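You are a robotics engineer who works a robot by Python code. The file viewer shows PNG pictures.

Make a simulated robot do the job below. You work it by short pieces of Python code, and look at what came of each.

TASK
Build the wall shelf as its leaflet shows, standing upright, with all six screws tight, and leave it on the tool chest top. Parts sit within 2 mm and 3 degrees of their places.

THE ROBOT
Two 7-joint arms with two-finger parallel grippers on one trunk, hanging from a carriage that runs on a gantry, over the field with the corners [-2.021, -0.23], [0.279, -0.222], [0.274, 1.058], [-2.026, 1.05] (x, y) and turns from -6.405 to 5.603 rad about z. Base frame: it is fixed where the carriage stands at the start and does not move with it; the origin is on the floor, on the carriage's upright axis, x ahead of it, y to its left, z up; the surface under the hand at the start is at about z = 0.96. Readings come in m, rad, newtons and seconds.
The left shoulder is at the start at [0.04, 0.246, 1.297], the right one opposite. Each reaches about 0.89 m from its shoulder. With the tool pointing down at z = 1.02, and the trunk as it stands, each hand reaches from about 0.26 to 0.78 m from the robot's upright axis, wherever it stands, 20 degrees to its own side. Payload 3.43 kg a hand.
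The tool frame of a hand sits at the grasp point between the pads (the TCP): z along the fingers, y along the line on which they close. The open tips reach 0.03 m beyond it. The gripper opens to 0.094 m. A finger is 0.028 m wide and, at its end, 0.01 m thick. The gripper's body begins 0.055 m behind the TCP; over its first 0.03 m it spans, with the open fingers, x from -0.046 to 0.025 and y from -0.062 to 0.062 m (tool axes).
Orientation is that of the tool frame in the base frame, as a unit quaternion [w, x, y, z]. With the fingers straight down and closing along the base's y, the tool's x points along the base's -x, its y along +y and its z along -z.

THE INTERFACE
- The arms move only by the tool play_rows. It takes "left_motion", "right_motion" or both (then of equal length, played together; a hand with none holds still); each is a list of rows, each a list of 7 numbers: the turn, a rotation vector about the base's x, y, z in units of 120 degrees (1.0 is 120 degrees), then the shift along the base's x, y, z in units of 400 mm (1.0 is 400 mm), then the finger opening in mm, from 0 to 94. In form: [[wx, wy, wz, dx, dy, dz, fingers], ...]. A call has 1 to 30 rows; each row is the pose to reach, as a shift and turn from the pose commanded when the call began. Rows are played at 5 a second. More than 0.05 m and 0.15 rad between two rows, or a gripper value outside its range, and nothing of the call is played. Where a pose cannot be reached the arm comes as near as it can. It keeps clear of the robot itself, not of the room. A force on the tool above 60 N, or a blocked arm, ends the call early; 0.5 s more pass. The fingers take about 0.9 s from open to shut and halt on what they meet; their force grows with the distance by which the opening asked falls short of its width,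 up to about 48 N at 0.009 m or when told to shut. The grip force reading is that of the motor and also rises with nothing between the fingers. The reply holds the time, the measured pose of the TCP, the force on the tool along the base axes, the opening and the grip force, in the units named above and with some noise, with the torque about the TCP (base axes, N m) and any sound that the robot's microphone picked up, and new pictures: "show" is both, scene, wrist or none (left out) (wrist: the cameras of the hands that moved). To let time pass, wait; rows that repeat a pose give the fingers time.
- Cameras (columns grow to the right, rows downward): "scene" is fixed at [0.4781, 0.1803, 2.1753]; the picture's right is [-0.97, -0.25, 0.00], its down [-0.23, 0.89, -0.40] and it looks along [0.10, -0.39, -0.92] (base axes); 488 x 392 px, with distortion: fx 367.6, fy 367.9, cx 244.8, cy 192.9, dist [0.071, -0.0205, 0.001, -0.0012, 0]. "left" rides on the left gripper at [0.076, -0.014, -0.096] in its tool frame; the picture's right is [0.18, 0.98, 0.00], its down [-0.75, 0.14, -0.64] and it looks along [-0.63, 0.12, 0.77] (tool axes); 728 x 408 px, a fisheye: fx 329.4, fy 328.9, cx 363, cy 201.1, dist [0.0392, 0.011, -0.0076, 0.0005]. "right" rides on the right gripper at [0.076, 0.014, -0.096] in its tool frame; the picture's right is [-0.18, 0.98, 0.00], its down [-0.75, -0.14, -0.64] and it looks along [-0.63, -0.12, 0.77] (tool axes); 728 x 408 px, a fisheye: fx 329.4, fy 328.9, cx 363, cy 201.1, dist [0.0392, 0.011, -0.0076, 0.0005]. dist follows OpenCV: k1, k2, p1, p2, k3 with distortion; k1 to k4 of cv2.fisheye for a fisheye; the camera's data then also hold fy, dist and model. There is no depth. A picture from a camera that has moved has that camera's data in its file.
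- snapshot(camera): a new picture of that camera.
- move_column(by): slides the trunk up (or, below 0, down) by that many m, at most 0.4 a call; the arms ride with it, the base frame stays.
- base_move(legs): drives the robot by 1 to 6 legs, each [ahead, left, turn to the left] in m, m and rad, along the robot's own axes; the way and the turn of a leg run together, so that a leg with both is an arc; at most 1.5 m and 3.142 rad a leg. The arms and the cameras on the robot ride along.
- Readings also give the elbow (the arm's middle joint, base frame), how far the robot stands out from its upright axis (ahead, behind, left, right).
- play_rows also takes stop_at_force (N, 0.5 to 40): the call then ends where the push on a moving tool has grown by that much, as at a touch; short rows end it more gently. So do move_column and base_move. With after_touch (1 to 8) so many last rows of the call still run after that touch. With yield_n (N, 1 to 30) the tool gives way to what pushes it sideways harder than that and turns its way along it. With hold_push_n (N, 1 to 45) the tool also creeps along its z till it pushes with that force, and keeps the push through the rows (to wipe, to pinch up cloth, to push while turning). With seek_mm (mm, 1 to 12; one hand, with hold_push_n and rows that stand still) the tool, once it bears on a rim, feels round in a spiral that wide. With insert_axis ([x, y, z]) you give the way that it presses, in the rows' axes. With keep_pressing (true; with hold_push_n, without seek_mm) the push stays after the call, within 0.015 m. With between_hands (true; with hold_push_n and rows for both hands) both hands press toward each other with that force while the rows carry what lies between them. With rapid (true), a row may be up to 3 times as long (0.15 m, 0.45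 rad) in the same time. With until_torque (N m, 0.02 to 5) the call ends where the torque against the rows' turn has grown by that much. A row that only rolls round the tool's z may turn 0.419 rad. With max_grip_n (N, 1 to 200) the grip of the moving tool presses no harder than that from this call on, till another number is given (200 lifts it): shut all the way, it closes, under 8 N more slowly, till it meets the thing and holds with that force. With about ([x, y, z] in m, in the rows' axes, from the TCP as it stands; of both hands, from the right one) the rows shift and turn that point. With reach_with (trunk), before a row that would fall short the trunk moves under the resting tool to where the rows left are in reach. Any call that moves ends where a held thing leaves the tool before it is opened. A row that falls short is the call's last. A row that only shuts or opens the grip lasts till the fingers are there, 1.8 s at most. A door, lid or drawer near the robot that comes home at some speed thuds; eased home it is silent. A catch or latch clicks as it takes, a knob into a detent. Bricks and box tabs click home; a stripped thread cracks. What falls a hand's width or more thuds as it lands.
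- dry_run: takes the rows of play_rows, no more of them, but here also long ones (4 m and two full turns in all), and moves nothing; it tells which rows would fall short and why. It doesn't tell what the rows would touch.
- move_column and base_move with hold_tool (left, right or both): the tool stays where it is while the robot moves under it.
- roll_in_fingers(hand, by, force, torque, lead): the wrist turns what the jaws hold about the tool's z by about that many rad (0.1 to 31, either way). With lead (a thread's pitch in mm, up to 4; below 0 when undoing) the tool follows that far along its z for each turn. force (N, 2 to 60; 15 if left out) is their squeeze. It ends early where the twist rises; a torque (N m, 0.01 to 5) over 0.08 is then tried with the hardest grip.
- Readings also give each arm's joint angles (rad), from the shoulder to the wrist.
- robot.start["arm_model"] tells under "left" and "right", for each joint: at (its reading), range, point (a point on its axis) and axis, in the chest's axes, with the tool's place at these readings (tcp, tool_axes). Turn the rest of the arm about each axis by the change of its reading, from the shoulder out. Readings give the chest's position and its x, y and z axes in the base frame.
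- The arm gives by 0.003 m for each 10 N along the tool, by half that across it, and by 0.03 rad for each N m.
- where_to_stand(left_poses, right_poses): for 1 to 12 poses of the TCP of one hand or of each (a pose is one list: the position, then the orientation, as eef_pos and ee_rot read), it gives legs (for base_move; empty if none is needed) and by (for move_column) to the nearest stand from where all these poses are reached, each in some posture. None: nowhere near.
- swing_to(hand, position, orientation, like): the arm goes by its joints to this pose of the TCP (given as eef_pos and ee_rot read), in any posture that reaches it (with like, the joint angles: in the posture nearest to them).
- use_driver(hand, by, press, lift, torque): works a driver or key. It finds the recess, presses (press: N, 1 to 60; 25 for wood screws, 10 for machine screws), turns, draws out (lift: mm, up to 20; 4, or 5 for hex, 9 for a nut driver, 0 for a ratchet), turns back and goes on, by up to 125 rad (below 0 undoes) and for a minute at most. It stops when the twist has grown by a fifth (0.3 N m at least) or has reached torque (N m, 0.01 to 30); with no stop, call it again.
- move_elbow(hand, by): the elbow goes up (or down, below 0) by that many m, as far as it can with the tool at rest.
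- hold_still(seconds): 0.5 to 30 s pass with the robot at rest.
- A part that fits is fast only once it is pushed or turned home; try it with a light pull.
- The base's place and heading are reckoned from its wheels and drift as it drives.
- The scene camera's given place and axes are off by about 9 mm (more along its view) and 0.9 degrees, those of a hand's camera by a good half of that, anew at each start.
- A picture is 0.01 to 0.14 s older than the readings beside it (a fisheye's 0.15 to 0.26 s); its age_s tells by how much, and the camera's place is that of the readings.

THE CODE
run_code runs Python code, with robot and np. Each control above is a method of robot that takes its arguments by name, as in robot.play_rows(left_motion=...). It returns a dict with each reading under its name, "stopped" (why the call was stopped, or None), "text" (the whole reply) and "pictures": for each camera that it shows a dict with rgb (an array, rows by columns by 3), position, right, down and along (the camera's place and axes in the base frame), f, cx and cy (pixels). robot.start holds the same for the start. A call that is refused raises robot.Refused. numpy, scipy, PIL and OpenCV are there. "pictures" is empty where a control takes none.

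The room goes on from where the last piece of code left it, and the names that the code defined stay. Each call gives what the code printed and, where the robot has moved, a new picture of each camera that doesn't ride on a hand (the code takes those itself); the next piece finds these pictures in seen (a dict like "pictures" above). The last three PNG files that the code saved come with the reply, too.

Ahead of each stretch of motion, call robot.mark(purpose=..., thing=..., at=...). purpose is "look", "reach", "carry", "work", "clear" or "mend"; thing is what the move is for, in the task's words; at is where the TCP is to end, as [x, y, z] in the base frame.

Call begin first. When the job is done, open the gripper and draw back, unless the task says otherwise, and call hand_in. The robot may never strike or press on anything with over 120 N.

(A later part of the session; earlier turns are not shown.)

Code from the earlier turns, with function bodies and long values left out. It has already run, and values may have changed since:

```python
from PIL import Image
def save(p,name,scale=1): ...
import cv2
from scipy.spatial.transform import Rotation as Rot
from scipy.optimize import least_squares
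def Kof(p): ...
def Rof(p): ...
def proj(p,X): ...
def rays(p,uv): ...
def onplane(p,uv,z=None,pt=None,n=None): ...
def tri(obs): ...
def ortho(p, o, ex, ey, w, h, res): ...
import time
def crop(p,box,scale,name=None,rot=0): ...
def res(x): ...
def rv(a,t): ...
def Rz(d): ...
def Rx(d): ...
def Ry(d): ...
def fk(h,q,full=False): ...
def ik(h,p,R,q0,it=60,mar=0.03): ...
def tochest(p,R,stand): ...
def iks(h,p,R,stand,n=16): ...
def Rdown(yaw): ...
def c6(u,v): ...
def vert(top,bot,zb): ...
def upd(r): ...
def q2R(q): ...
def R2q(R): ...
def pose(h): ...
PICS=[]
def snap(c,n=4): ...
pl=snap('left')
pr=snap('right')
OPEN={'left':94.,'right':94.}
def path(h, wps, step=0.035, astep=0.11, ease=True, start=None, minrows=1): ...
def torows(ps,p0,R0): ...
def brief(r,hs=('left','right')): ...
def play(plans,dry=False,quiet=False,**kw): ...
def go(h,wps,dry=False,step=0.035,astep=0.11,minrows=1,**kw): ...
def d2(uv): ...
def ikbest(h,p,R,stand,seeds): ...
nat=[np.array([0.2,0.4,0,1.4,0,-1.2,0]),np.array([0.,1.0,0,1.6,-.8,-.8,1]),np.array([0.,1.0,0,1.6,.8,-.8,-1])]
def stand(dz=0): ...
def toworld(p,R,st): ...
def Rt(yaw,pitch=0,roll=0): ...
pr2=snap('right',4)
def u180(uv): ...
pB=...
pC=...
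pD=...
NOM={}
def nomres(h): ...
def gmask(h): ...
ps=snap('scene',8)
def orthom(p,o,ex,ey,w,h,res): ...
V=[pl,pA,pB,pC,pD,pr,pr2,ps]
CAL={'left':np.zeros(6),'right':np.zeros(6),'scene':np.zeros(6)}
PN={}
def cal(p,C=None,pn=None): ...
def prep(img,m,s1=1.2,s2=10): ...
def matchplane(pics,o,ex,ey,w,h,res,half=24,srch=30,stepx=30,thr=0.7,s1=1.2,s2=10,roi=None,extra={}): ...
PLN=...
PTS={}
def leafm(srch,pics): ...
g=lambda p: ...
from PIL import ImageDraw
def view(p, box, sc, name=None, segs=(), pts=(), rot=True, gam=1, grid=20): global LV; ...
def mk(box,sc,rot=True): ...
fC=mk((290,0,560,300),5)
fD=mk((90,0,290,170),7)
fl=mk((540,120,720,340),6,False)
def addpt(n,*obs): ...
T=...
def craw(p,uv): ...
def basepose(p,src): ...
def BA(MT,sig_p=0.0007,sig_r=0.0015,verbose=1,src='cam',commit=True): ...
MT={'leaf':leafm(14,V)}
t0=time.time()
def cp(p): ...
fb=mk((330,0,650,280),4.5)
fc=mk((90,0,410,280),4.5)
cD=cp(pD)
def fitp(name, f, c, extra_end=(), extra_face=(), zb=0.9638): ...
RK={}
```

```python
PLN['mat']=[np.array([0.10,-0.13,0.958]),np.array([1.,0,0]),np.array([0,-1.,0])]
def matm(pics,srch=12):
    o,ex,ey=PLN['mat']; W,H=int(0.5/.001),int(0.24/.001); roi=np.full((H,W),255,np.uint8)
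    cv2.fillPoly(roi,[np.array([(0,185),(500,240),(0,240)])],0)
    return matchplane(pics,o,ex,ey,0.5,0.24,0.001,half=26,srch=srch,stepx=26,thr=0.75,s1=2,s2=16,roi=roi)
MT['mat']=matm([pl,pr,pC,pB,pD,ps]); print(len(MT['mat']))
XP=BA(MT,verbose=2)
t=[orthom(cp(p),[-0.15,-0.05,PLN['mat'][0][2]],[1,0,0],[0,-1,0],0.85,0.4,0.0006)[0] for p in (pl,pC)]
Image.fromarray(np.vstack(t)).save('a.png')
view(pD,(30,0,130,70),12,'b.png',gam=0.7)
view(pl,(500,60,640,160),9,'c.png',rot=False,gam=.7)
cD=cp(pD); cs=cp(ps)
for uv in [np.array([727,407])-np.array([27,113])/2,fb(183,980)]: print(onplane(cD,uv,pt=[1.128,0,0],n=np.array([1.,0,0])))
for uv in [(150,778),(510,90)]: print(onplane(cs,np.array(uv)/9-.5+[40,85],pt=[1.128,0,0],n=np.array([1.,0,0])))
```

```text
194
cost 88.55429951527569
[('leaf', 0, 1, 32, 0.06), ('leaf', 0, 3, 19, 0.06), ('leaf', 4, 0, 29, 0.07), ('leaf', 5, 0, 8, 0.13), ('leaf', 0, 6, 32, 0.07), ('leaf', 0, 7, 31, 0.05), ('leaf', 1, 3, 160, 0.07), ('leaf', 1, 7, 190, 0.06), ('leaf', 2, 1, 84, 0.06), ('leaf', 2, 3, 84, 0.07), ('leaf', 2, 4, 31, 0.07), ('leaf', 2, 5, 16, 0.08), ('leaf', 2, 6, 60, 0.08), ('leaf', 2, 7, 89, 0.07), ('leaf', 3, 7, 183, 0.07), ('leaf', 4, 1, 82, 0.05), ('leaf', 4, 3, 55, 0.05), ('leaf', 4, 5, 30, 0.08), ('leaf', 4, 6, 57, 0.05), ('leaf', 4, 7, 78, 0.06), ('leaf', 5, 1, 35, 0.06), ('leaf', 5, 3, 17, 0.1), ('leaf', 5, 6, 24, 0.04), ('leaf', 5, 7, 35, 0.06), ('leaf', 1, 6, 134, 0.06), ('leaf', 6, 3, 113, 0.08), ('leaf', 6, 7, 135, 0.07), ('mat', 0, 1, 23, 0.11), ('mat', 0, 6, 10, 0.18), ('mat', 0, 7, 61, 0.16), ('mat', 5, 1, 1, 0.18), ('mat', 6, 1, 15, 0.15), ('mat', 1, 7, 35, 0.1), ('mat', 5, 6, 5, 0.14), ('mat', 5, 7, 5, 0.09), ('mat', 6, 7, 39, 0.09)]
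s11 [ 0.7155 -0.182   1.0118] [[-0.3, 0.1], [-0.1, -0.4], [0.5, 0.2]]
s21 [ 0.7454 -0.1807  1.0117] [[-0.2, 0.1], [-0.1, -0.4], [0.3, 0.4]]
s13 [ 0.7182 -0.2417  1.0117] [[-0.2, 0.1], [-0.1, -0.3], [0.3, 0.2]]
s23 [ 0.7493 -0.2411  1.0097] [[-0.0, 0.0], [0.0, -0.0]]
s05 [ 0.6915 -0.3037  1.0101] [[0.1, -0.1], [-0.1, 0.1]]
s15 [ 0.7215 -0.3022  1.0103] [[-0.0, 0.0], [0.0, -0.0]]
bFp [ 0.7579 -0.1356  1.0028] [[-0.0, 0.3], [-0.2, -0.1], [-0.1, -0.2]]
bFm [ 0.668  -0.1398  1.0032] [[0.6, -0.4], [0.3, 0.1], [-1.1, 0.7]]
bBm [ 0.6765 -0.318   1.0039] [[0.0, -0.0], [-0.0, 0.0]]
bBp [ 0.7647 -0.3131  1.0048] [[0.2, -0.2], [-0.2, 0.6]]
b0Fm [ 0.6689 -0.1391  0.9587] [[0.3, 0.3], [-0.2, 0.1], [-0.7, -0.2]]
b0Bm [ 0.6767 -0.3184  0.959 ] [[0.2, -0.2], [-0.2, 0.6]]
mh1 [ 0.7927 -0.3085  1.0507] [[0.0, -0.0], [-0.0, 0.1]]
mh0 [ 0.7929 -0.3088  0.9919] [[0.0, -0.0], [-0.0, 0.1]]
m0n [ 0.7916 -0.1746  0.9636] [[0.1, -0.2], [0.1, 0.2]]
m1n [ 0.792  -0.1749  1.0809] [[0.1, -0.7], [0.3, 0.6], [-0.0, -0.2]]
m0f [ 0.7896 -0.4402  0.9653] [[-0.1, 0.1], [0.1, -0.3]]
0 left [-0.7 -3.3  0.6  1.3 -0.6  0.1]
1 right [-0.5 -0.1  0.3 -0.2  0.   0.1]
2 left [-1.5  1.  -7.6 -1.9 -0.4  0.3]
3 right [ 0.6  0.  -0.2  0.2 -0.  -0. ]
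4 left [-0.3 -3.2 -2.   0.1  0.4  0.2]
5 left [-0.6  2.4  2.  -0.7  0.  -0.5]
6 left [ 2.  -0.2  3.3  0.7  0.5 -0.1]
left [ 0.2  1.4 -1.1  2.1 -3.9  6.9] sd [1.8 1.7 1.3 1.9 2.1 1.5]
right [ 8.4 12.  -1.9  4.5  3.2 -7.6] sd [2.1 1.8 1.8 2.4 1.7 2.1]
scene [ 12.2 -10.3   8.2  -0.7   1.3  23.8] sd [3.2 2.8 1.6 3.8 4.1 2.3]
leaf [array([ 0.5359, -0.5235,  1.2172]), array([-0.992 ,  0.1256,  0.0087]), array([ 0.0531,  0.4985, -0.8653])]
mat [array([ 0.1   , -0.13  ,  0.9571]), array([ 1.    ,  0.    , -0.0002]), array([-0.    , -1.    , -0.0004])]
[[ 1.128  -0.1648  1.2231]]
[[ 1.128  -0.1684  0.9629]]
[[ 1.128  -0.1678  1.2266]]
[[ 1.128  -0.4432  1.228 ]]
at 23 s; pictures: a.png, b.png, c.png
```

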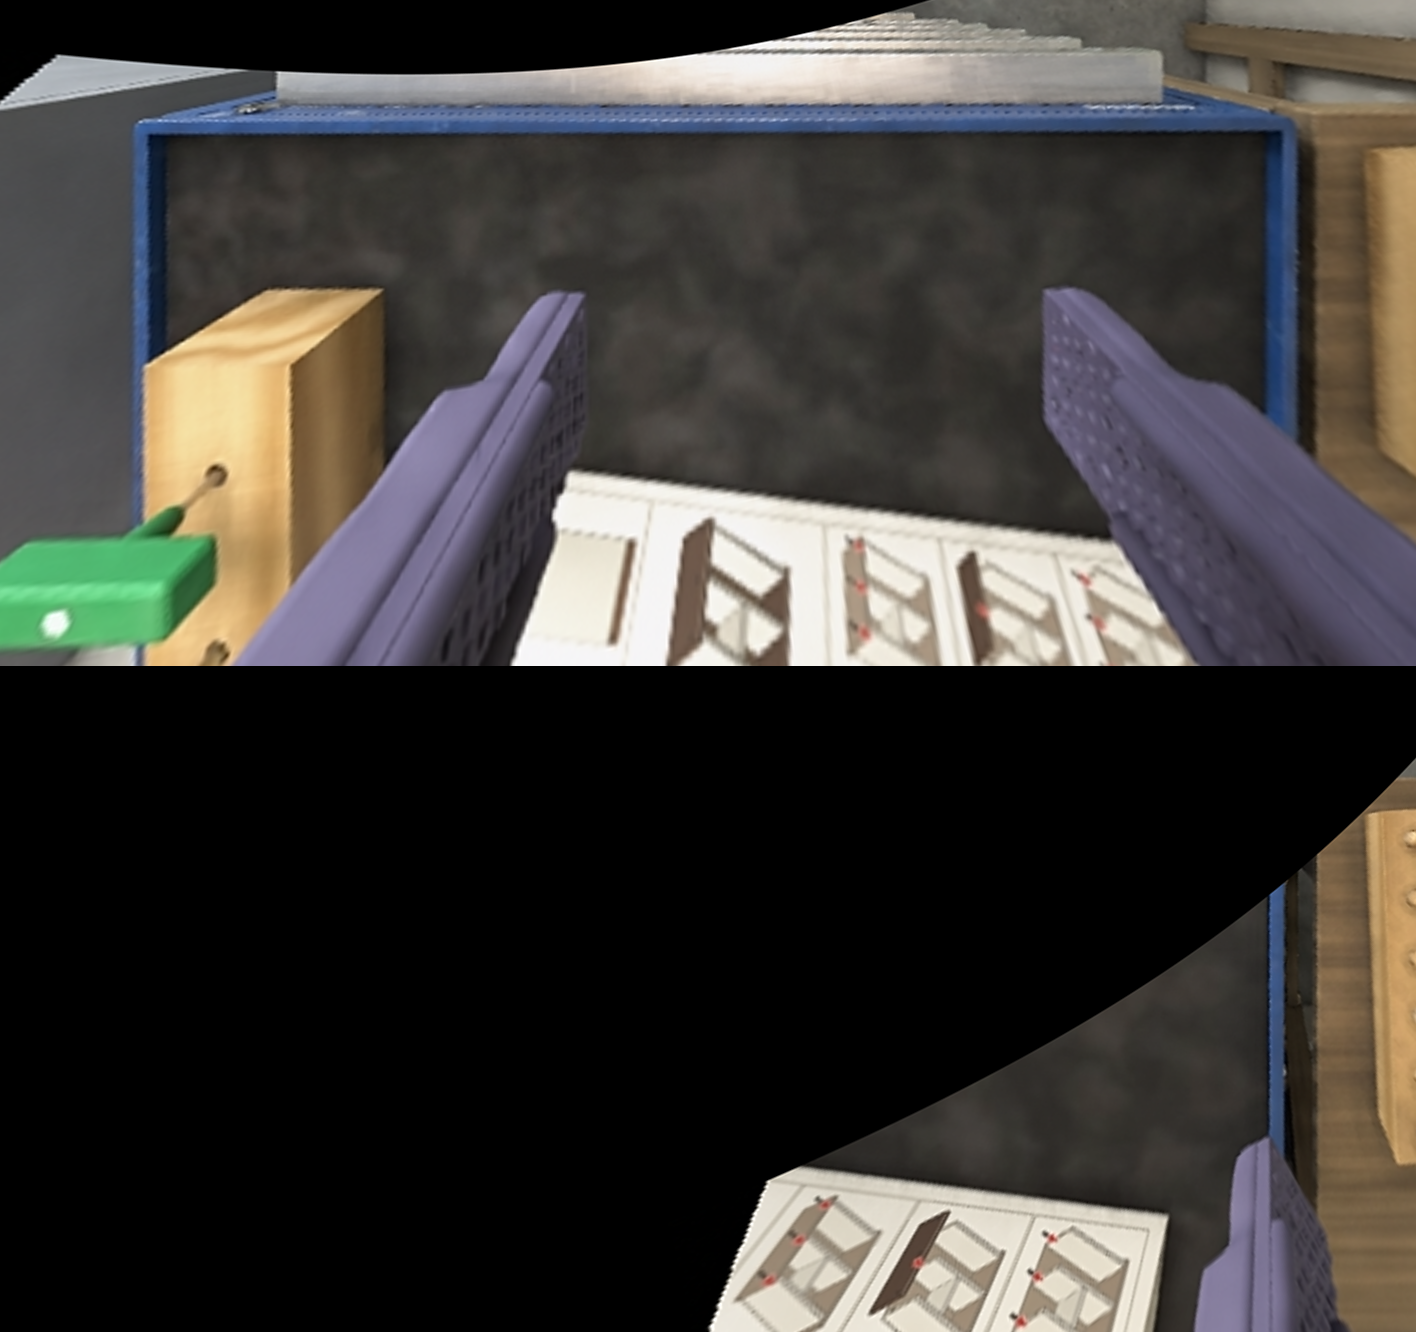

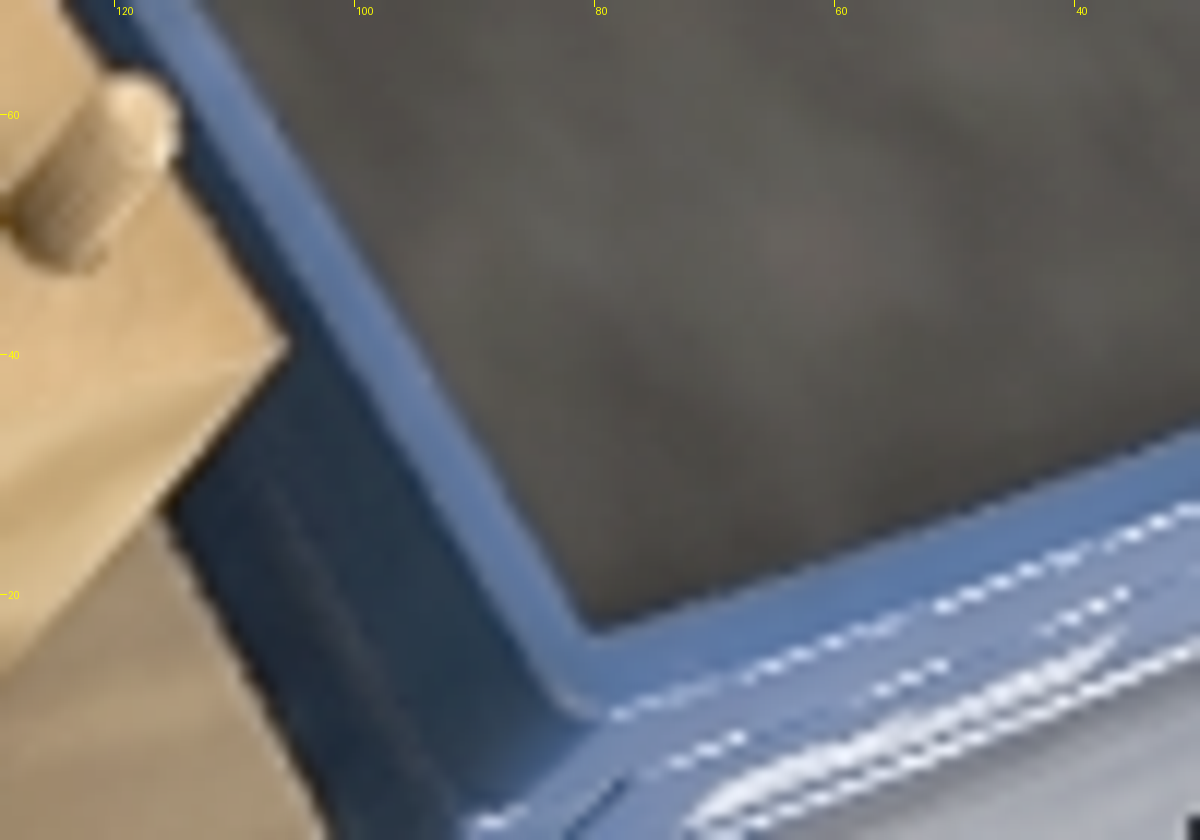

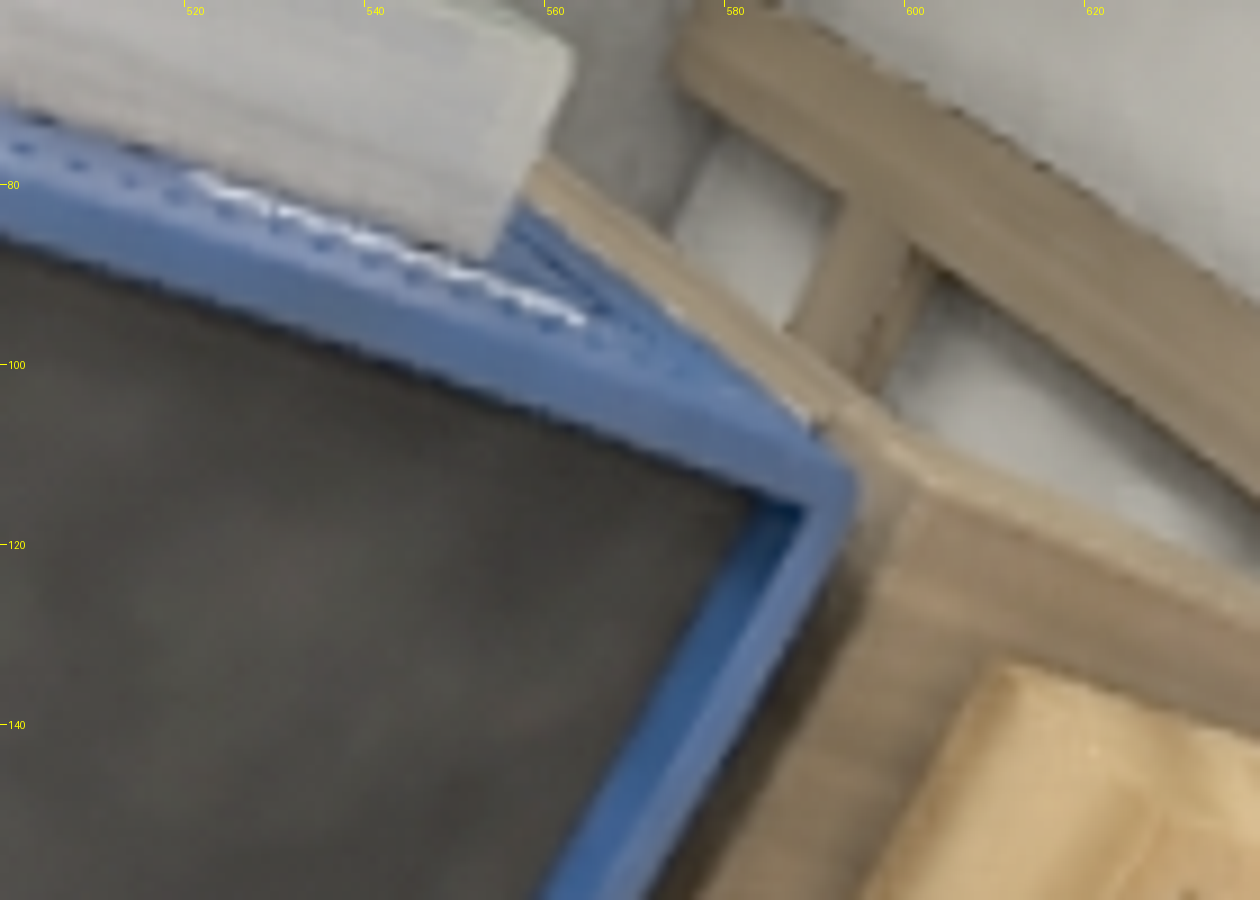

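```python
def camtool(h,p,C=None):
    c=(CAL if C is None else C)[h]; R=NOM[h]['R']@Rot.from_rotvec(c[:3]).as_matrix(); pos=NOM[h]['p']+NOM[h]['R']@c[3:]
    q=dict(p); q.update(position=pos,right=R[:,0],down=R[:,1],along=R[:,2]); return q
ct=camtool('left',pC); print(ct['position'])
for uv in [fC(447,729),fC(553,493)]: print(onplane(ct,uv,pt=[0,0.0469,0],n=np.array([0,1.,0])))
for uv in [fc(729,729),fc(726,487)]: print(onplane(ct,uv,pt=[0,-0.0469,0],n=np.array([0,1.,0])))
def fingersegs(op):
    S=[]
    for sg in(1,-1):
        y=sg*op/2
        S+=[((.014,y,.03),(-.014,y,.03)),((.014,y,.03),(.014,y,-.03)),((-.014,y,.03),(-.014,y,-.03)),((.014,y,.03),(.014,y+sg*.01,.03)),((.014,y+sg*.01,.03),(.014,y+sg*.01,0)),((.014,y,0),(-.014,y,0),(0,255,0))]
    return S
view(ct,(90,100,600,320),3,'a.png',segs=fingersegs(.0938))
view(camtool('right',pr2),(140,100,650,320),3,'b.png',segs=fingersegs(.0938))
view(pr2,(540,0,728,100),8,'c.png',rot=False)
```

```text
[ 0.0751 -0.012  -0.088 ]
[[0.013  0.0469 0.0301]]
[[-0.0144  0.0469  0.0305]]
[[ 0.0139 -0.0469  0.028 ]]
[[-0.0126 -0.0469  0.0279]]
at 23 s; pictures: a.png, b.png, c.png
```

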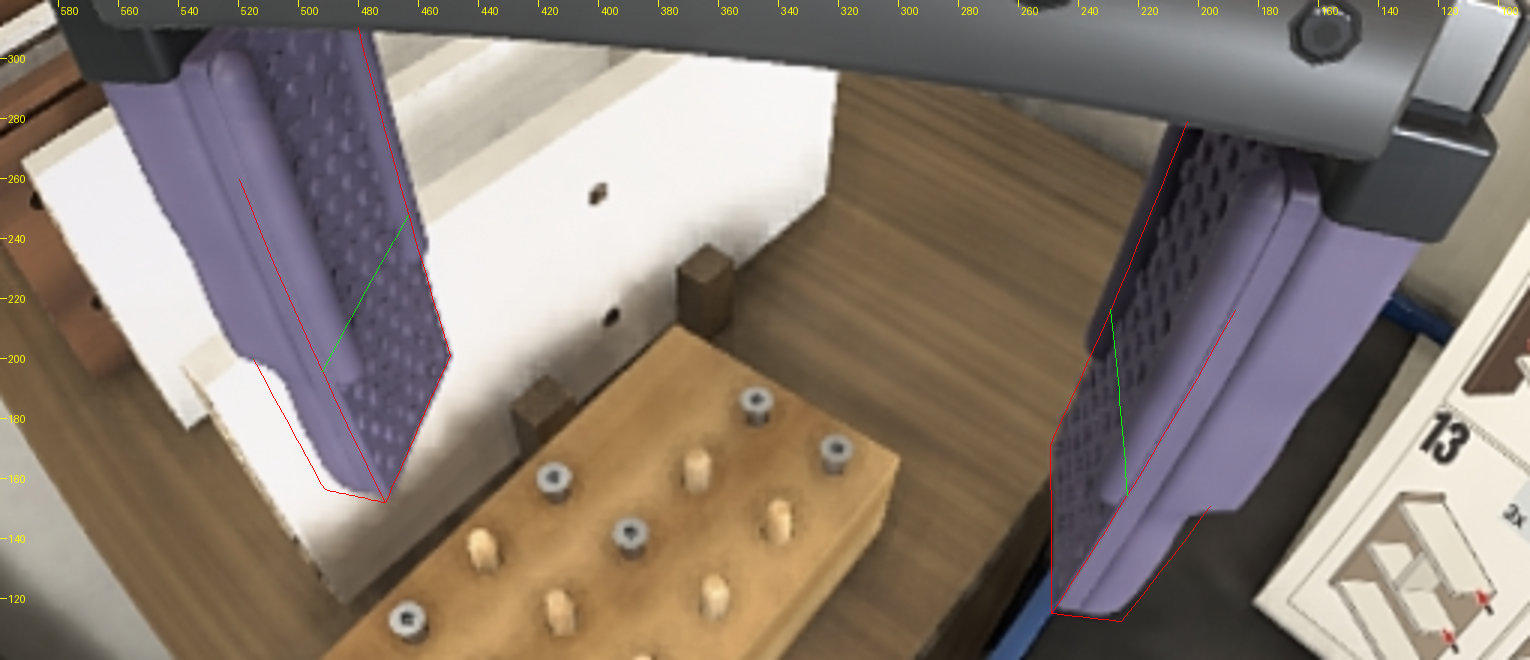

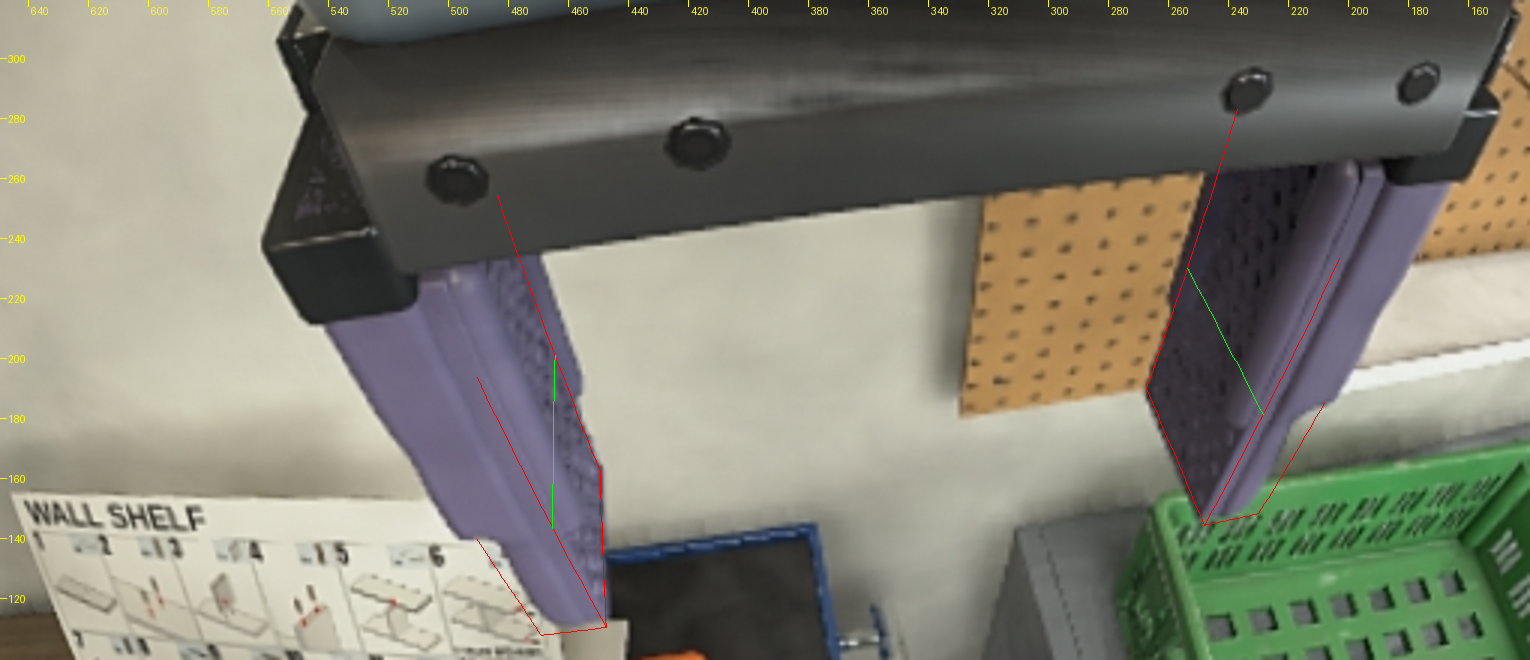

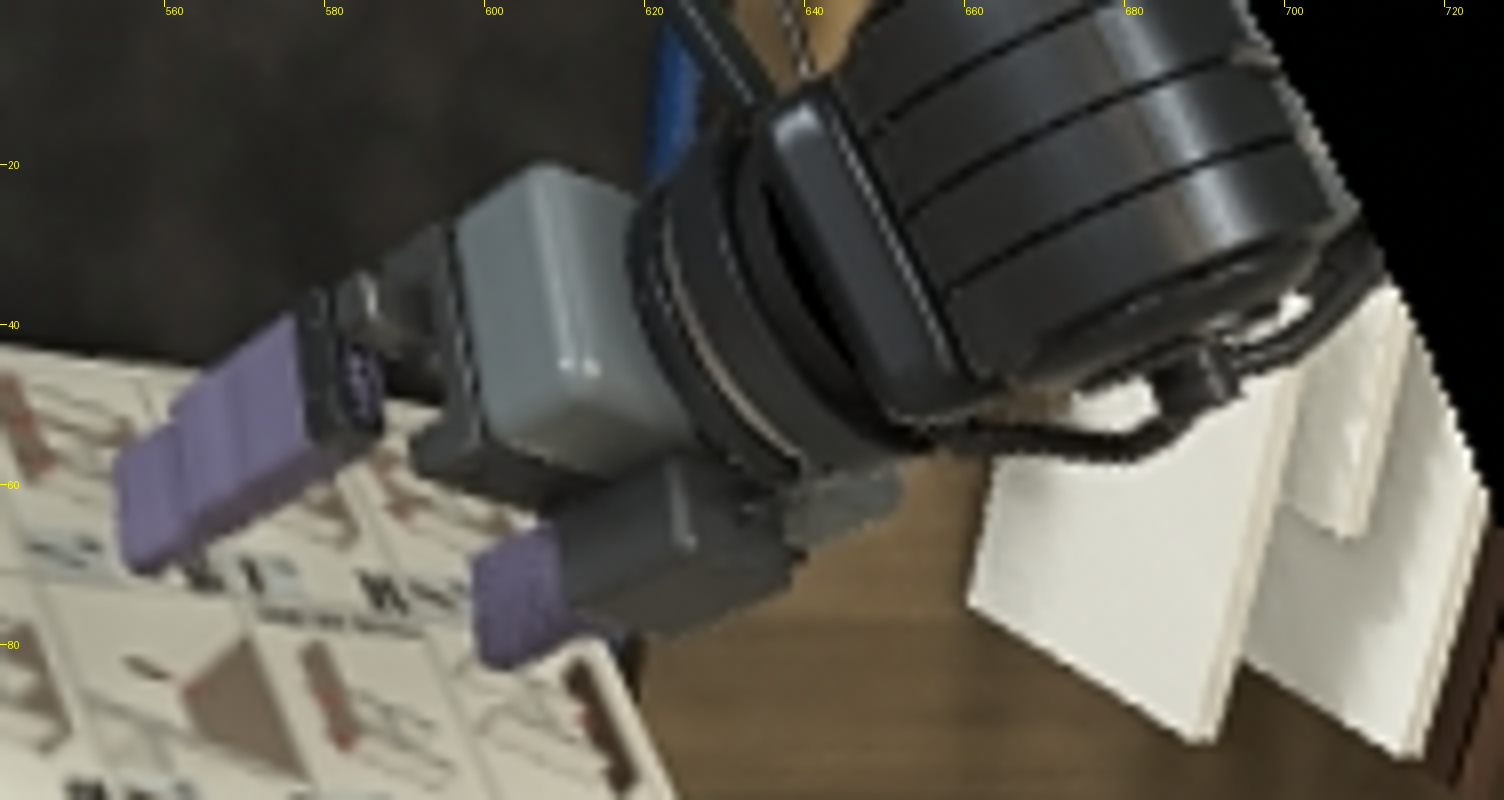

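```python
def dry(h,wps,other=None):
    p0,R0=pose(h); r=robot.dry_run(**{h+'_motion':torows([(np.array(w[0],float),w[1],50) for w in wps],p0,R0)}); print(r['text']); return r
ZM=0.958
def Rlay(al,yaw=0): return Rx(-(90-al))@Rt(yaw)
g0=np.array([0.7995,-0.307,1.083])
seq=[(g0+[0,0,.05],Rt(-90)),(g0,Rt(-90)),(g0+[0,0,.09],Rt(-90)),((0.6,-0.2,1.2),Rz(45)@Rx(0)@Rt(-90,25)),((0.42,-0.16,1.1),Rlay(25)),((0.42,-0.17,1.015),Rlay(25)),((0.42,-0.12,1.03),Rlay(35))]
dry('left',seq)
st=stand()
for n,h,p,R in [('lay','left',(0.42,-0.17,1.015),Rlay(25)),('top','left',(0.42,-0.19,1.12),Rlay(0)),('top2','left',(0.42,-0.19,1.12),Rlay(0,180)),('side','left',(0.38,-0.19,1.25),Rlay(0)),('side2','left',(0.38,-0.19,1.25),Rlay(0,180)),
   ('hold up','right',(0.42,-0.2,1.035),Rt(-90,90)),('hold +x','right',(0.42,-0.2,1.09),Rlay(0,180)),('hold -x','right',(0.42,-0.2,1.11),Rlay(0)),('hold +x hi','right',(0.42,-0.2,1.2),Rlay(0,180)),
   ('drv','left',(0.035,-0.34,1.15),Rt(180)),('drv','left',(0.035,-0.34,1.15),Rt(-90)),('screw','left',(0.45,-0.26,1.44),Rt(180)),('screw','left',(0.45,-0.26,1.44),Rt(90))]:
    b=ikbest(h,p,R,st,nat+[np.array([2.2,.3,-2.2,1.9,-1,.4,0]),np.array([-.5,2.3,.3,1.9,-1,.4,0])])
    print(n,None if b is None else (round(b[0],2),np.round(b[1],2),np.round(toworld(fk(h,b[1],True)[2][3],np.eye(3),st)[0],2)))
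```

```text
left hand would fall short: row 4, 5 (row 4: joint 5, 7 at its end (1 is at the shoulder); short by 0.039 m and 0.157 rad; another posture of the arm reaches the last pose; with reach_with the robot looks for a place from which the rows are in reach)
lay (np.float64(0.69), array([-0.33,  0.29, -0.73,  1.56,  0.69, -0.08,  1.87]), array([0.59, 0.25, 1.27]))
top (np.float64(0.64), array([-0.4 ,  0.23, -0.63,  1.66,  0.7 ,  0.33,  1.76]), array([0.58, 0.27, 1.28]))
top2 (np.float64(0.67), array([-0.36,  0.28, -0.71,  1.64,  0.79,  0.3 , -1.33]), array([0.59, 0.26, 1.28]))
side (np.float64(0.45), array([-0.38,  0.3 , -0.82,  2.07,  0.84,  0.05,  1.5 ]), array([0.59, 0.26, 1.28]))
side2 (np.float64(0.45), array([-0.38,  0.3 , -0.81,  2.07,  0.84,  0.05, -1.64]), array([0.59, 0.26, 1.28]))
hold up None
hold +x None
hold -x None
hold +x hi (np.float64(0.09), array([ 0.01, -0.32, -1.24,  1.12,  1.28,  0.13,  1.68]), array([0.16, 0.14, 1.28]))
drv None
drv None
screw (np.float64(0.33), array([ 2.33,  0.52, -2.23,  1.94, -1.12,  0.51,  1.32]), array([ 0.66, -0.07,  1.79]))
screw (np.float64(0.33), array([ 2.31,  0.53, -2.21,  1.94, -1.14,  0.51, -0.26]), array([ 0.67, -0.08,  1.79]))
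at 23 s; pictures: scene
```

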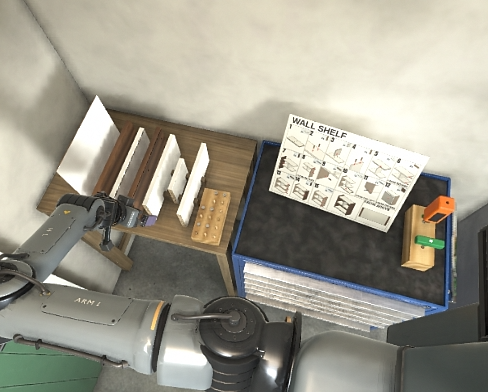

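```python
def Rh(roll,yaw=0,down=0):
    # level tool pointing to -y; roll 0: camera up, +90: camera to +x
    return Rz(yaw)@Rx(down)@Ry(roll)@Rt(-90,90)
print(Rh(90).T,Rlay(0,180).T,Rh(0,0,10)[:,2])
natR=[np.array([0.0,-0.1,-1.0,1.4,1.0,0.1,1.0]),np.array([0.3,0.2,-0.8,1.5,.5,0.1,0]),np.array([0.3,0.2,-0.8,1.5,.5,0.1,-1.5])]
t0=time.time()
for y0 in (0.2,0.3):
  for zc in (1.4,1.5,1.6):
    st=(0.275,y0,-90,zc); row=[]
    for x in (0.30,0.36):
        for z,roll in ((1.035,0),(1.09,90),(1.11,-90),(1.23,0)):
            b=ikbest('right',(x,-0.19,z),Rh(roll),st,natR[:2]); row.append('-' if b is None else '%.2f'%b[0])
        row.append('|')
    print(y0,zc,row)
print(time.time()-t0)
```

```text
[[-1.  0. -0.]
 [ 0.  0. -1.]
 [-0. -1. -0.]] [[ 1. -0.  0.]
 [-0. -0.  1.]
 [ 0. -1. -0.]] [ 0.     -0.9848 -0.1736]
0.2 1.4 ['0.39', '0.40', '0.36', '0.27', '|', '0.26', '0.26', '0.24', '0.16', '|']
0.2 1.5 ['0.31', '0.36', '0.38', '0.37', '|', '0.18', '0.24', '0.25', '0.23', '|']
0.2 1.6 ['0.11', '0.26', '0.28', '0.39', '|', '-', '0.09', '0.14', '0.26', '|']
0.3 1.4 ['0.36', '0.38', '0.35', '0.27', '|', '0.24', '0.25', '0.25', '0.17', '|']
0.3 1.5 ['0.28', '0.36', '0.36', '0.35', '|', '0.14', '0.21', '0.22', '0.23', '|']
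0.3 1.6 ['-', '0.20', '0.25', '0.36', '|', '-', '-', '0.05', '0.25', '|']
2.452920913696289
at 23 s; pictures: none, as the robot has not moved
```

```python
upL=[np.array([2.2,.3,-2.2,1.9,-1,.4,0]),np.array([1.5,1.0,-1.9,1.7,-1.1,0,1]),np.array([2.2,.3,-2.2,1.9,-1,.4,2])]
for y0 in (0.1,0.2):
  for zc in (1.35,1.45,1.55,1.62):
    st=(0.275,y0,-90,zc); row=[]
    for p in [(0.70,-0.2,1.04),(0.35,-0.22,1.02),(0.35,-0.22,1.14),(0.41,-0.19,1.27),(0.27,-0.19,1.27),(0.41,-0.25,1.44),(0.15,-0.25,1.44),(0.72,-0.2,1.2),(0.035,-0.34,1.15),(0.035,-0.34,1.25)]:
        b=ikbest('left',p,Rt(150),st,upL[:2]); row.append('   -   ' if b is None else '%.2f/%4.1f'%(b[0],b[1][6]))
    print(y0,zc,' '.join(row))
for y0 in (0.1,0.2):
  for zc in (1.35,1.45,1.55):
    st=(0.275,y0,-90,zc); row=[]
    for x in (0.30,0.35):
        for j7 in (2.9,-2.9):
            sd=[np.r_[a[:6],j7] for a in natR[:2]]
            b=ikbest('right',(x,-0.19,1.035),Rh(180),st,sd); row.append('-' if b is None else '%.2f %s'%(b[0],np.round(b[1],1)))
    print(y0,zc,row)
```

```text
0.1 1.35 0.22/ 0.2 0.30/ 1.3 0.19/ 1.4 0.08/ 1.3 0.34/ 1.5 0.07/ 0.7 0.16/ 1.1 0.20/ 0.2    -       -   
0.1 1.45 0.30/ 0.0 0.40/ 1.2 0.27/ 1.3    -    0.28/ 1.6 0.27/ 1.0 0.25/ 1.3 0.21/ 0.2    -       -   
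0.1 1.55 0.53/-0.1 0.43/ 0.9 0.41/ 1.2 0.06/ 1.3 0.32/ 1.6 0.24/ 1.1 0.24/ 1.4 0.32/ 0.1    -       -   
0.1 1.62 0.66/-0.2 0.46/ 0.6 0.41/ 1.0 0.16/ 1.2 0.41/ 1.5 0.20/ 1.2 0.22/ 1.4 0.34/-0.0    -       -   
0.2 1.35 0.18/ 0.1 0.41/ 1.0 0.41/ 1.1 0.35/ 1.0 0.46/ 1.3 0.16/ 0.5 0.07/ 1.6    -       -       -   
0.2 1.45 0.34/ 0.0 0.43/ 0.9 0.43/ 1.1 0.34/ 1.1 0.49/ 1.3 0.32/ 0.8 0.10/ 1.1 0.10/ 0.1    -       -   
0.2 1.55 0.47/-0.1 0.42/ 0.7 0.40/ 0.9 0.37/ 1.0 0.46/ 1.3 0.37/ 0.9 0.16/ 1.1 0.24/ 0.0    -       -   
0.2 1.62 0.57/-0.2 0.46/ 0.4 0.43/ 0.8 0.36/ 1.0 0.44/ 1.2 0.38/ 0.9 0.17/ 1.1 0.34/-0.0    -       -   
0.1 1.35 ['0.29 [-0.7 -0.  -1.   2.   0.8  0.4  2.7]', '-', '0.25 [-0.6 -0.2 -1.   1.9  0.8  0.4  2.7]', '-']
0.1 1.45 ['0.20 [-0.7 -0.2 -0.7  1.7  0.5  0.6  2.8]', '-', '0.16 [-0.6 -0.2 -0.8  1.6  0.6  0.6  2.8]', '-']
0.1 1.55 ['0.10 [-0.6 -0.3 -0.5  1.3  0.3  0.8  2.9]', '0.20 [-0.3 -0.1 -1.1  1.1  1.2  0.5 -2.8]', '0.03 [-0.5 -0.4 -0.5  1.2  0.5  0.9  2.9]', '0.15 [-0.3 -0.2 -1.1  0.9  1.3  0.5 -2.8]']
0.2 1.35 ['0.26 [-0.4 -0.1 -0.8  1.9  0.7  0.2  2.7]', '-', '0.22 [-0.3 -0.2 -1.   1.8  0.9  0.2  2.8]', '-']
0.2 1.45 ['0.15 [-0.5 -0.3 -0.6  1.6  0.5  0.4  2.8]', '0.06 [ 0.1  0.1 -1.4  1.5  1.4 -0.1 -2.9]', '0.10 [-0.4 -0.3 -0.7  1.5  0.6  0.5  2.9]', '0.06 [ 0.1 -0.1 -1.4  1.3  1.4 -0.  -2.9]']
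0.2 1.55 ['0.07 [-0.4 -0.3 -0.4  1.2  0.4  0.7  2.9]', '0.26 [-0.1 -0.1 -1.1  1.   1.2  0.3 -2.7]', '-', '0.12 [-0.  -0.3 -1.1  0.8  1.2  0.3 -2.7]']
at 23 s; pictures: none, as the robot has not moved
```

```python
g0=np.array([0.7995,-0.307,1.083])
seq=[((0.85,-0.21,1.16),Rt(-185,8)),(g0+[0,0,.06],Rt(90)),(g0,Rt(90)),(g0+[0,0,.09],Rt(90)),((0.58,-0.2,1.19),Rx(-30)@Rt(140)),((0.36,-0.16,1.1),Rlay(25,180)),((0.34,-0.17,1.015),Rlay(25,180)),((0.34,-0.12,1.03),Rlay(35,180)),((0.45,-0.17,1.12),Rt(180)),((0.69,-0.15,1.05),Rt(180))]
dry('left',seq)
```

```text
every row is in reach
at 23 s; pictures: scene
```

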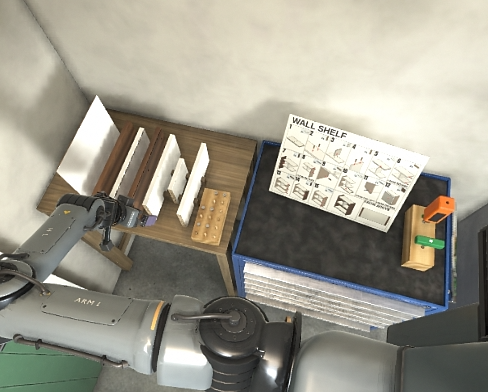

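```python
def mark(purpose,thing,at): robot.mark(purpose=purpose,thing=thing,at=[round(float(x),4) for x in at])
def boxsegs(O,R,lo,hi,col=(255,0,0)):
    S=[]; lo=np.array(lo,float); hi=np.array(hi,float)
    for a in range(3):
        b,c=(a+1)%3,(a+2)%3
        for u in (lo[b],hi[b]):
            for v in (lo[c],hi[c]):
                p=np.zeros(3); p[b]=u; p[c]=v; q=p.copy(); p[a]=lo[a]; q[a]=hi[a]; S.append((O+R@p,O+R@q,col))
    return S
mark('reach','middle shelf',g0)
r=go('left',[((0.85,-0.21,1.16),Rt(-185,8),60),(g0+[0,0,.055],Rt(90),34)],astep=0.13,show='wrist')
pp=r['pictures']['left']; tp,tR=pose('left')
print('reply cam',tR.T@(pp['position']-tp),Rot.from_matrix(tR.T@Rof(pp)@NOM['left']['R'].T).as_rotvec()*1000)
pE=snap('left',6); print('snap-reply',(pE['position']-pp['position'])*1000,Rot.from_matrix(Rof(pE)@Rof(pp).T).as_rotvec()*1000)
print(robot.snapshot(camera='left')['pictures']['left']['position'])
S=boxsegs(np.array([0.7995,-0.307,0.9638]),np.eye(3),(-.0075,-.132,0),(.0075,.132,.117))+boxsegs(np.array([0.8545,-0.307,0.9638]),np.eye(3),(-.0075,-.0587,0),(.0075,.0587,.117))+boxsegs(np.array([0.909,-0.305,0.9638]),np.eye(3),(-.0075,-.132,0),(.0075,.132,.13))
view(cal(pE),(0,0,728,408),2,'a.png',segs=S)
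```

```text
t=28.6 stopped=None
 left p=[0.7977, -0.3064, 1.1386] q=[-0.002, -0.706, 0.708, 0.0] F=[0.2, 0.5, 0.0] T=[0.02, -0.04, 0.0] open=0.0338 gf=0.1 j=[1.42, 0.93, -2.05, 1.06, -0.99, 0.2, -1.37]
 left joints allow a turn about the tool's z of: [1.745, -4.712]
reply cam [ 0.0749 -0.0158 -0.0954] [-1.2704  0.9762  0.7005]
snap-reply [0. 0. 0.] [0. 0. 0.]
[ 0.8136 -0.3811  1.2342]
at 29 s; pictures: scene, a.png
```

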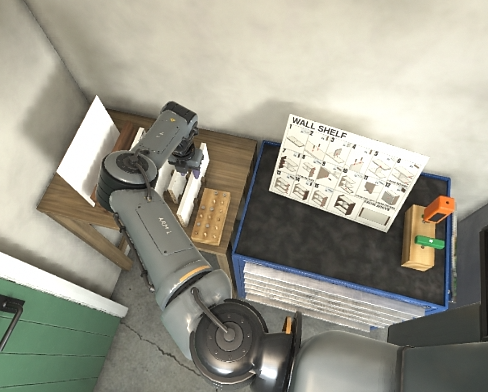

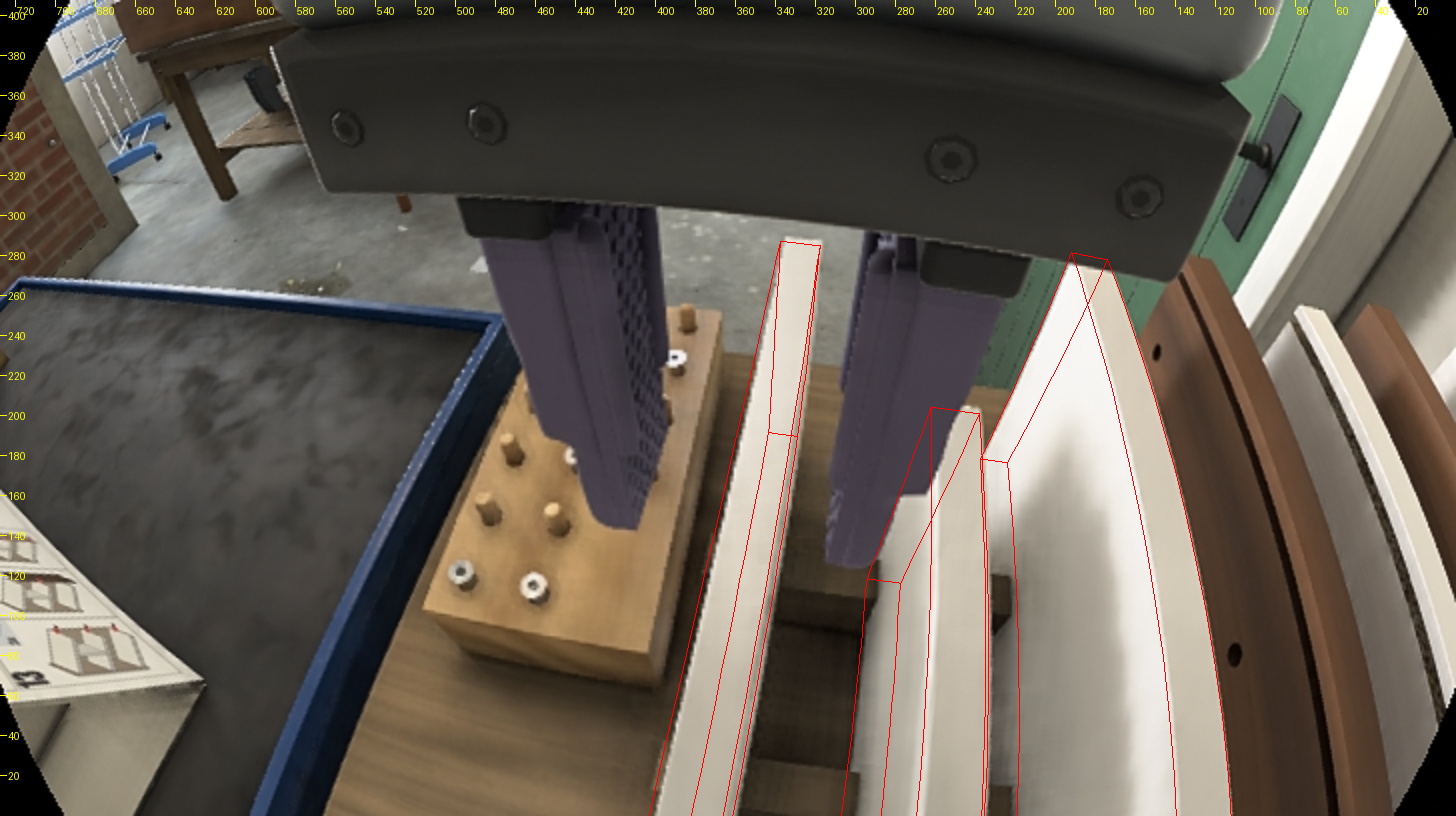

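```python
def pose(h):
    p=robot.snapshot(camera=h)['pictures'][h]; R=Rof(p)@NOM[h]['R'].T
    return np.array(p['position'])-R@NOM[h]['p'],R
def go(h,wps,dry=False,step=0.035,astep=0.11,minrows=1,hold=0,then=None,**kw):
    pl_=path(h,wps,step,astep,minrows=minrows); pl_+= [pl_[-1]]*hold
    if then is not None: pl_+=[(pl_[-1][0],pl_[-1][1],then)]
    return play({h:pl_},dry,**kw)
def grip(h,op,**kw):
    r=upd(robot.play_rows(**{h+'_motion':[[0,0,0,0,0,0,float(op)]]},**kw)); OPEN[h]=op; brief(r,[h]); return r
r=go('left',[(g0,Rt(90),30)],step=0.022,then=0)
print(pose('left')[0])
if not r['stopped'] and 0.010<r['left_opening']<0.017:
    pF=snap('left',4)
    mark('carry','middle shelf',(0.34,-0.17,1.015))
    r=go('left',[(g0+[0,0,.075],Rt(90),0)],step=0.025,hold=2)
    pG=snap('left',4); view(pG,(0,0,728,408),2,'a.png')
```

```text
t=30.2 stopped=None
 left p=[0.7981, -0.3074, 1.0841] q=[0.001, -0.707, 0.707, 0.0] F=[-0.6, -0.4, 0.9] T=[0.12, 0.01, -0.07] open=0.0189 gf=47.7 j=[1.29, 0.82, -2.06, 0.88, -0.9, 0.26, -1.38]
 left joints allow a turn about the tool's z of: [1.92, -6.283]
[ 0.7993 -0.3075  1.0844]
at 30 s; pictures: scene
```

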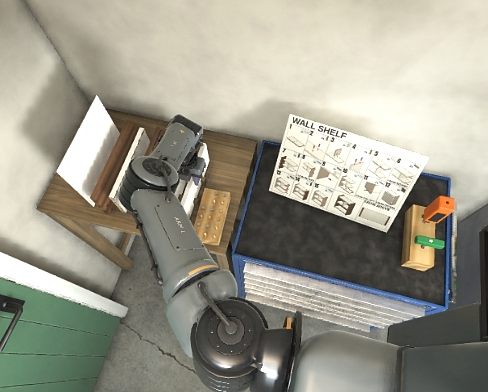

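```python
pF=snap('left',4); view(cal(pF),(200,0,520,320),4,'a.png',segs=S[:12])
print(r['text'])
```

```text
time_s: 30.2
left_eef_pos: [0.7981, -0.3074, 1.0841]
left_ee_rot: [0.001, -0.707, 0.707, 0.0]
left_force: [-0.6, -0.4, 0.9]
left_ft_torque: [0.12, 0.01, -0.07]
left_opening: 0.0189
left_grasp_force: 47.7
left_joint angles: [1.288, 0.822, -2.058, 0.878, -0.895, 0.257, -1.382]
left_elbow: [0.7492, -0.0761, 1.5158]
right_eef_pos: [-0.0496, -0.2318, 1.5996]
right_ee_rot: [0.0, 0.704, 0.71, 0.0]
right_force: [-0.1, 0.5, -0.1]
right_ft_torque: [-0.02, 0.02, 0.03]
right_opening: 0.0938
right_grasp_force: 0.0
right_joint angles: [-0.251, 2.548, 0.508, 1.874, -1.253, 0.894, 2.421]
right_elbow: [-0.1549, 0.0579, 1.8696]
left joints allow a turn about the tool's z of: [1.92, -6.283]
trunk travel left (down, up): [-0.75, 0.031]
robot x, y, heading: [0.2696, 0.1988, -1.561]
stands out: [0.616, 0.094, 0.575, 0.505]
chest position: [0.2681, 0.2005, 1.5966]
chest axes: [[0.0082, -1.0, 0.0], [1.0, 0.0082, 0.0001], [-0.0001, 0.0, 1.0]]
at 30 s; pictures: a.png
```

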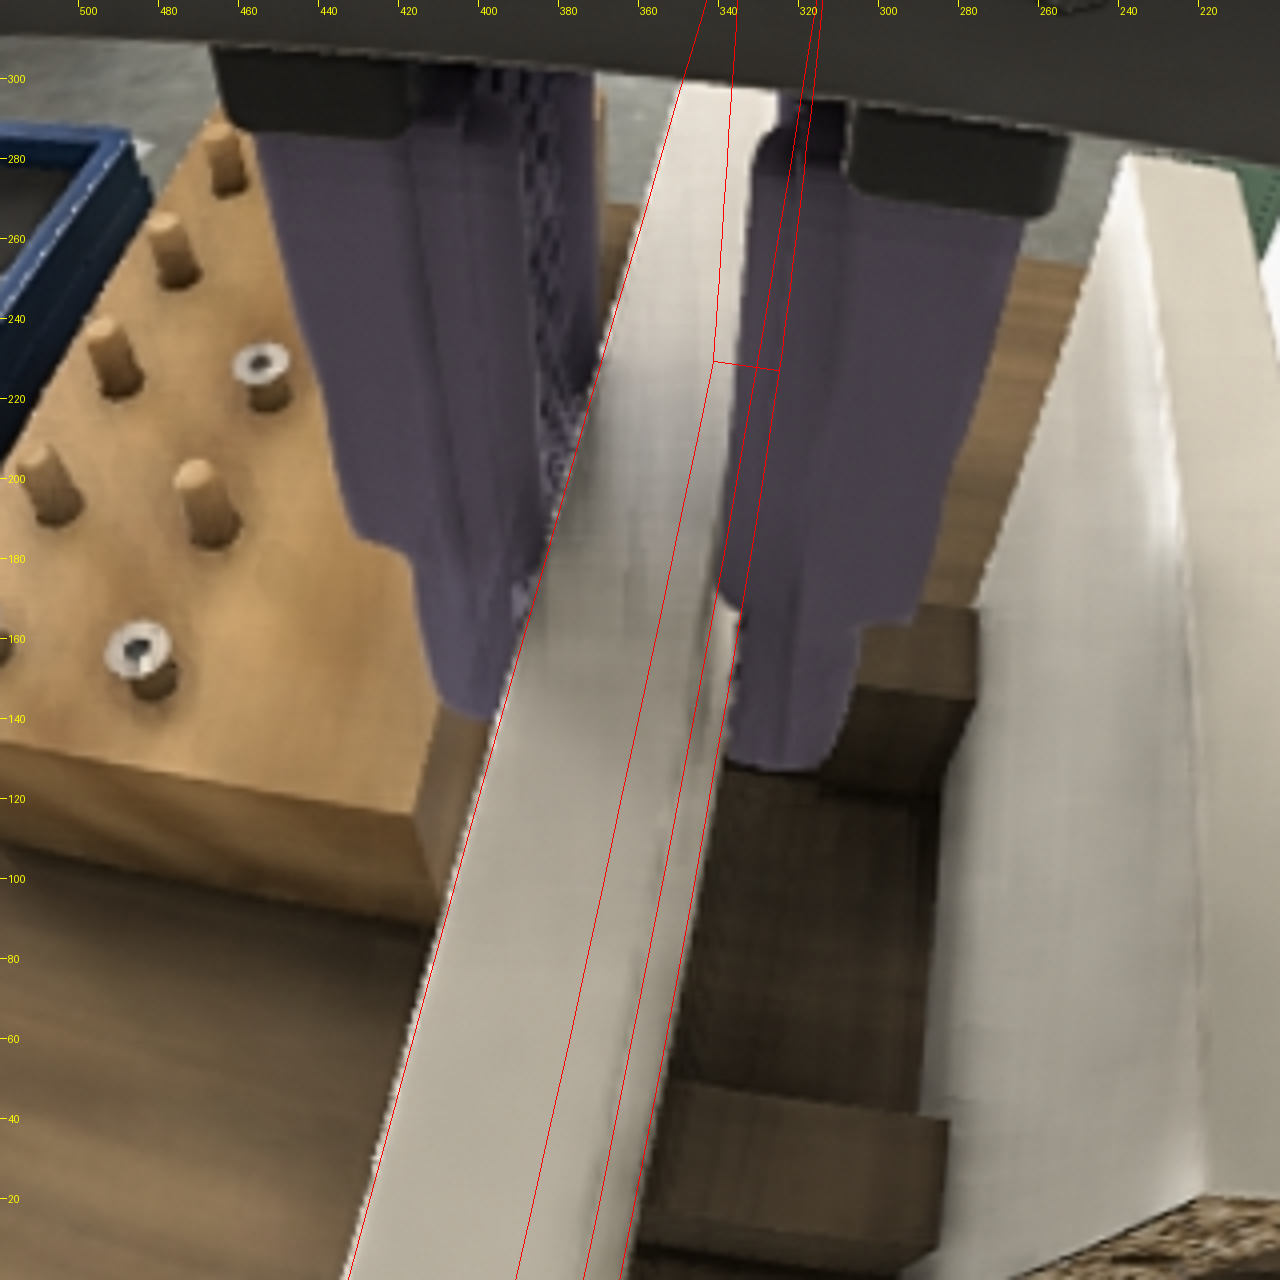

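```python
r=upd(robot.hold_still(seconds=0.5)); brief(r,['left'])
pF=snap('left',4); view(cal(pF),(280,100,440,320),6,'a.png',segs=S[:12])
view(camtool('left',pF),(280,100,440,320),6,'b.png',segs=fingersegs(r['left_opening']))
```

```text
t=30.7 stopped=None
 left p=[0.798, -0.3074, 1.0841] q=[0.001, -0.707, 0.707, 0.0] F=[0.4, 1.3, 1.8] T=[-0.11, 0.0, -0.01] open=0.0189 gf=47.6 j=[1.29, 0.82, -2.06, 0.88, -0.9, 0.26, -1.38]
 left_mean force: [-0.15, 0.39, 1.51]
 right_mean force: [0.09, 0.03, -0.02]
at 31 s; pictures: scene, a.png, b.png
```

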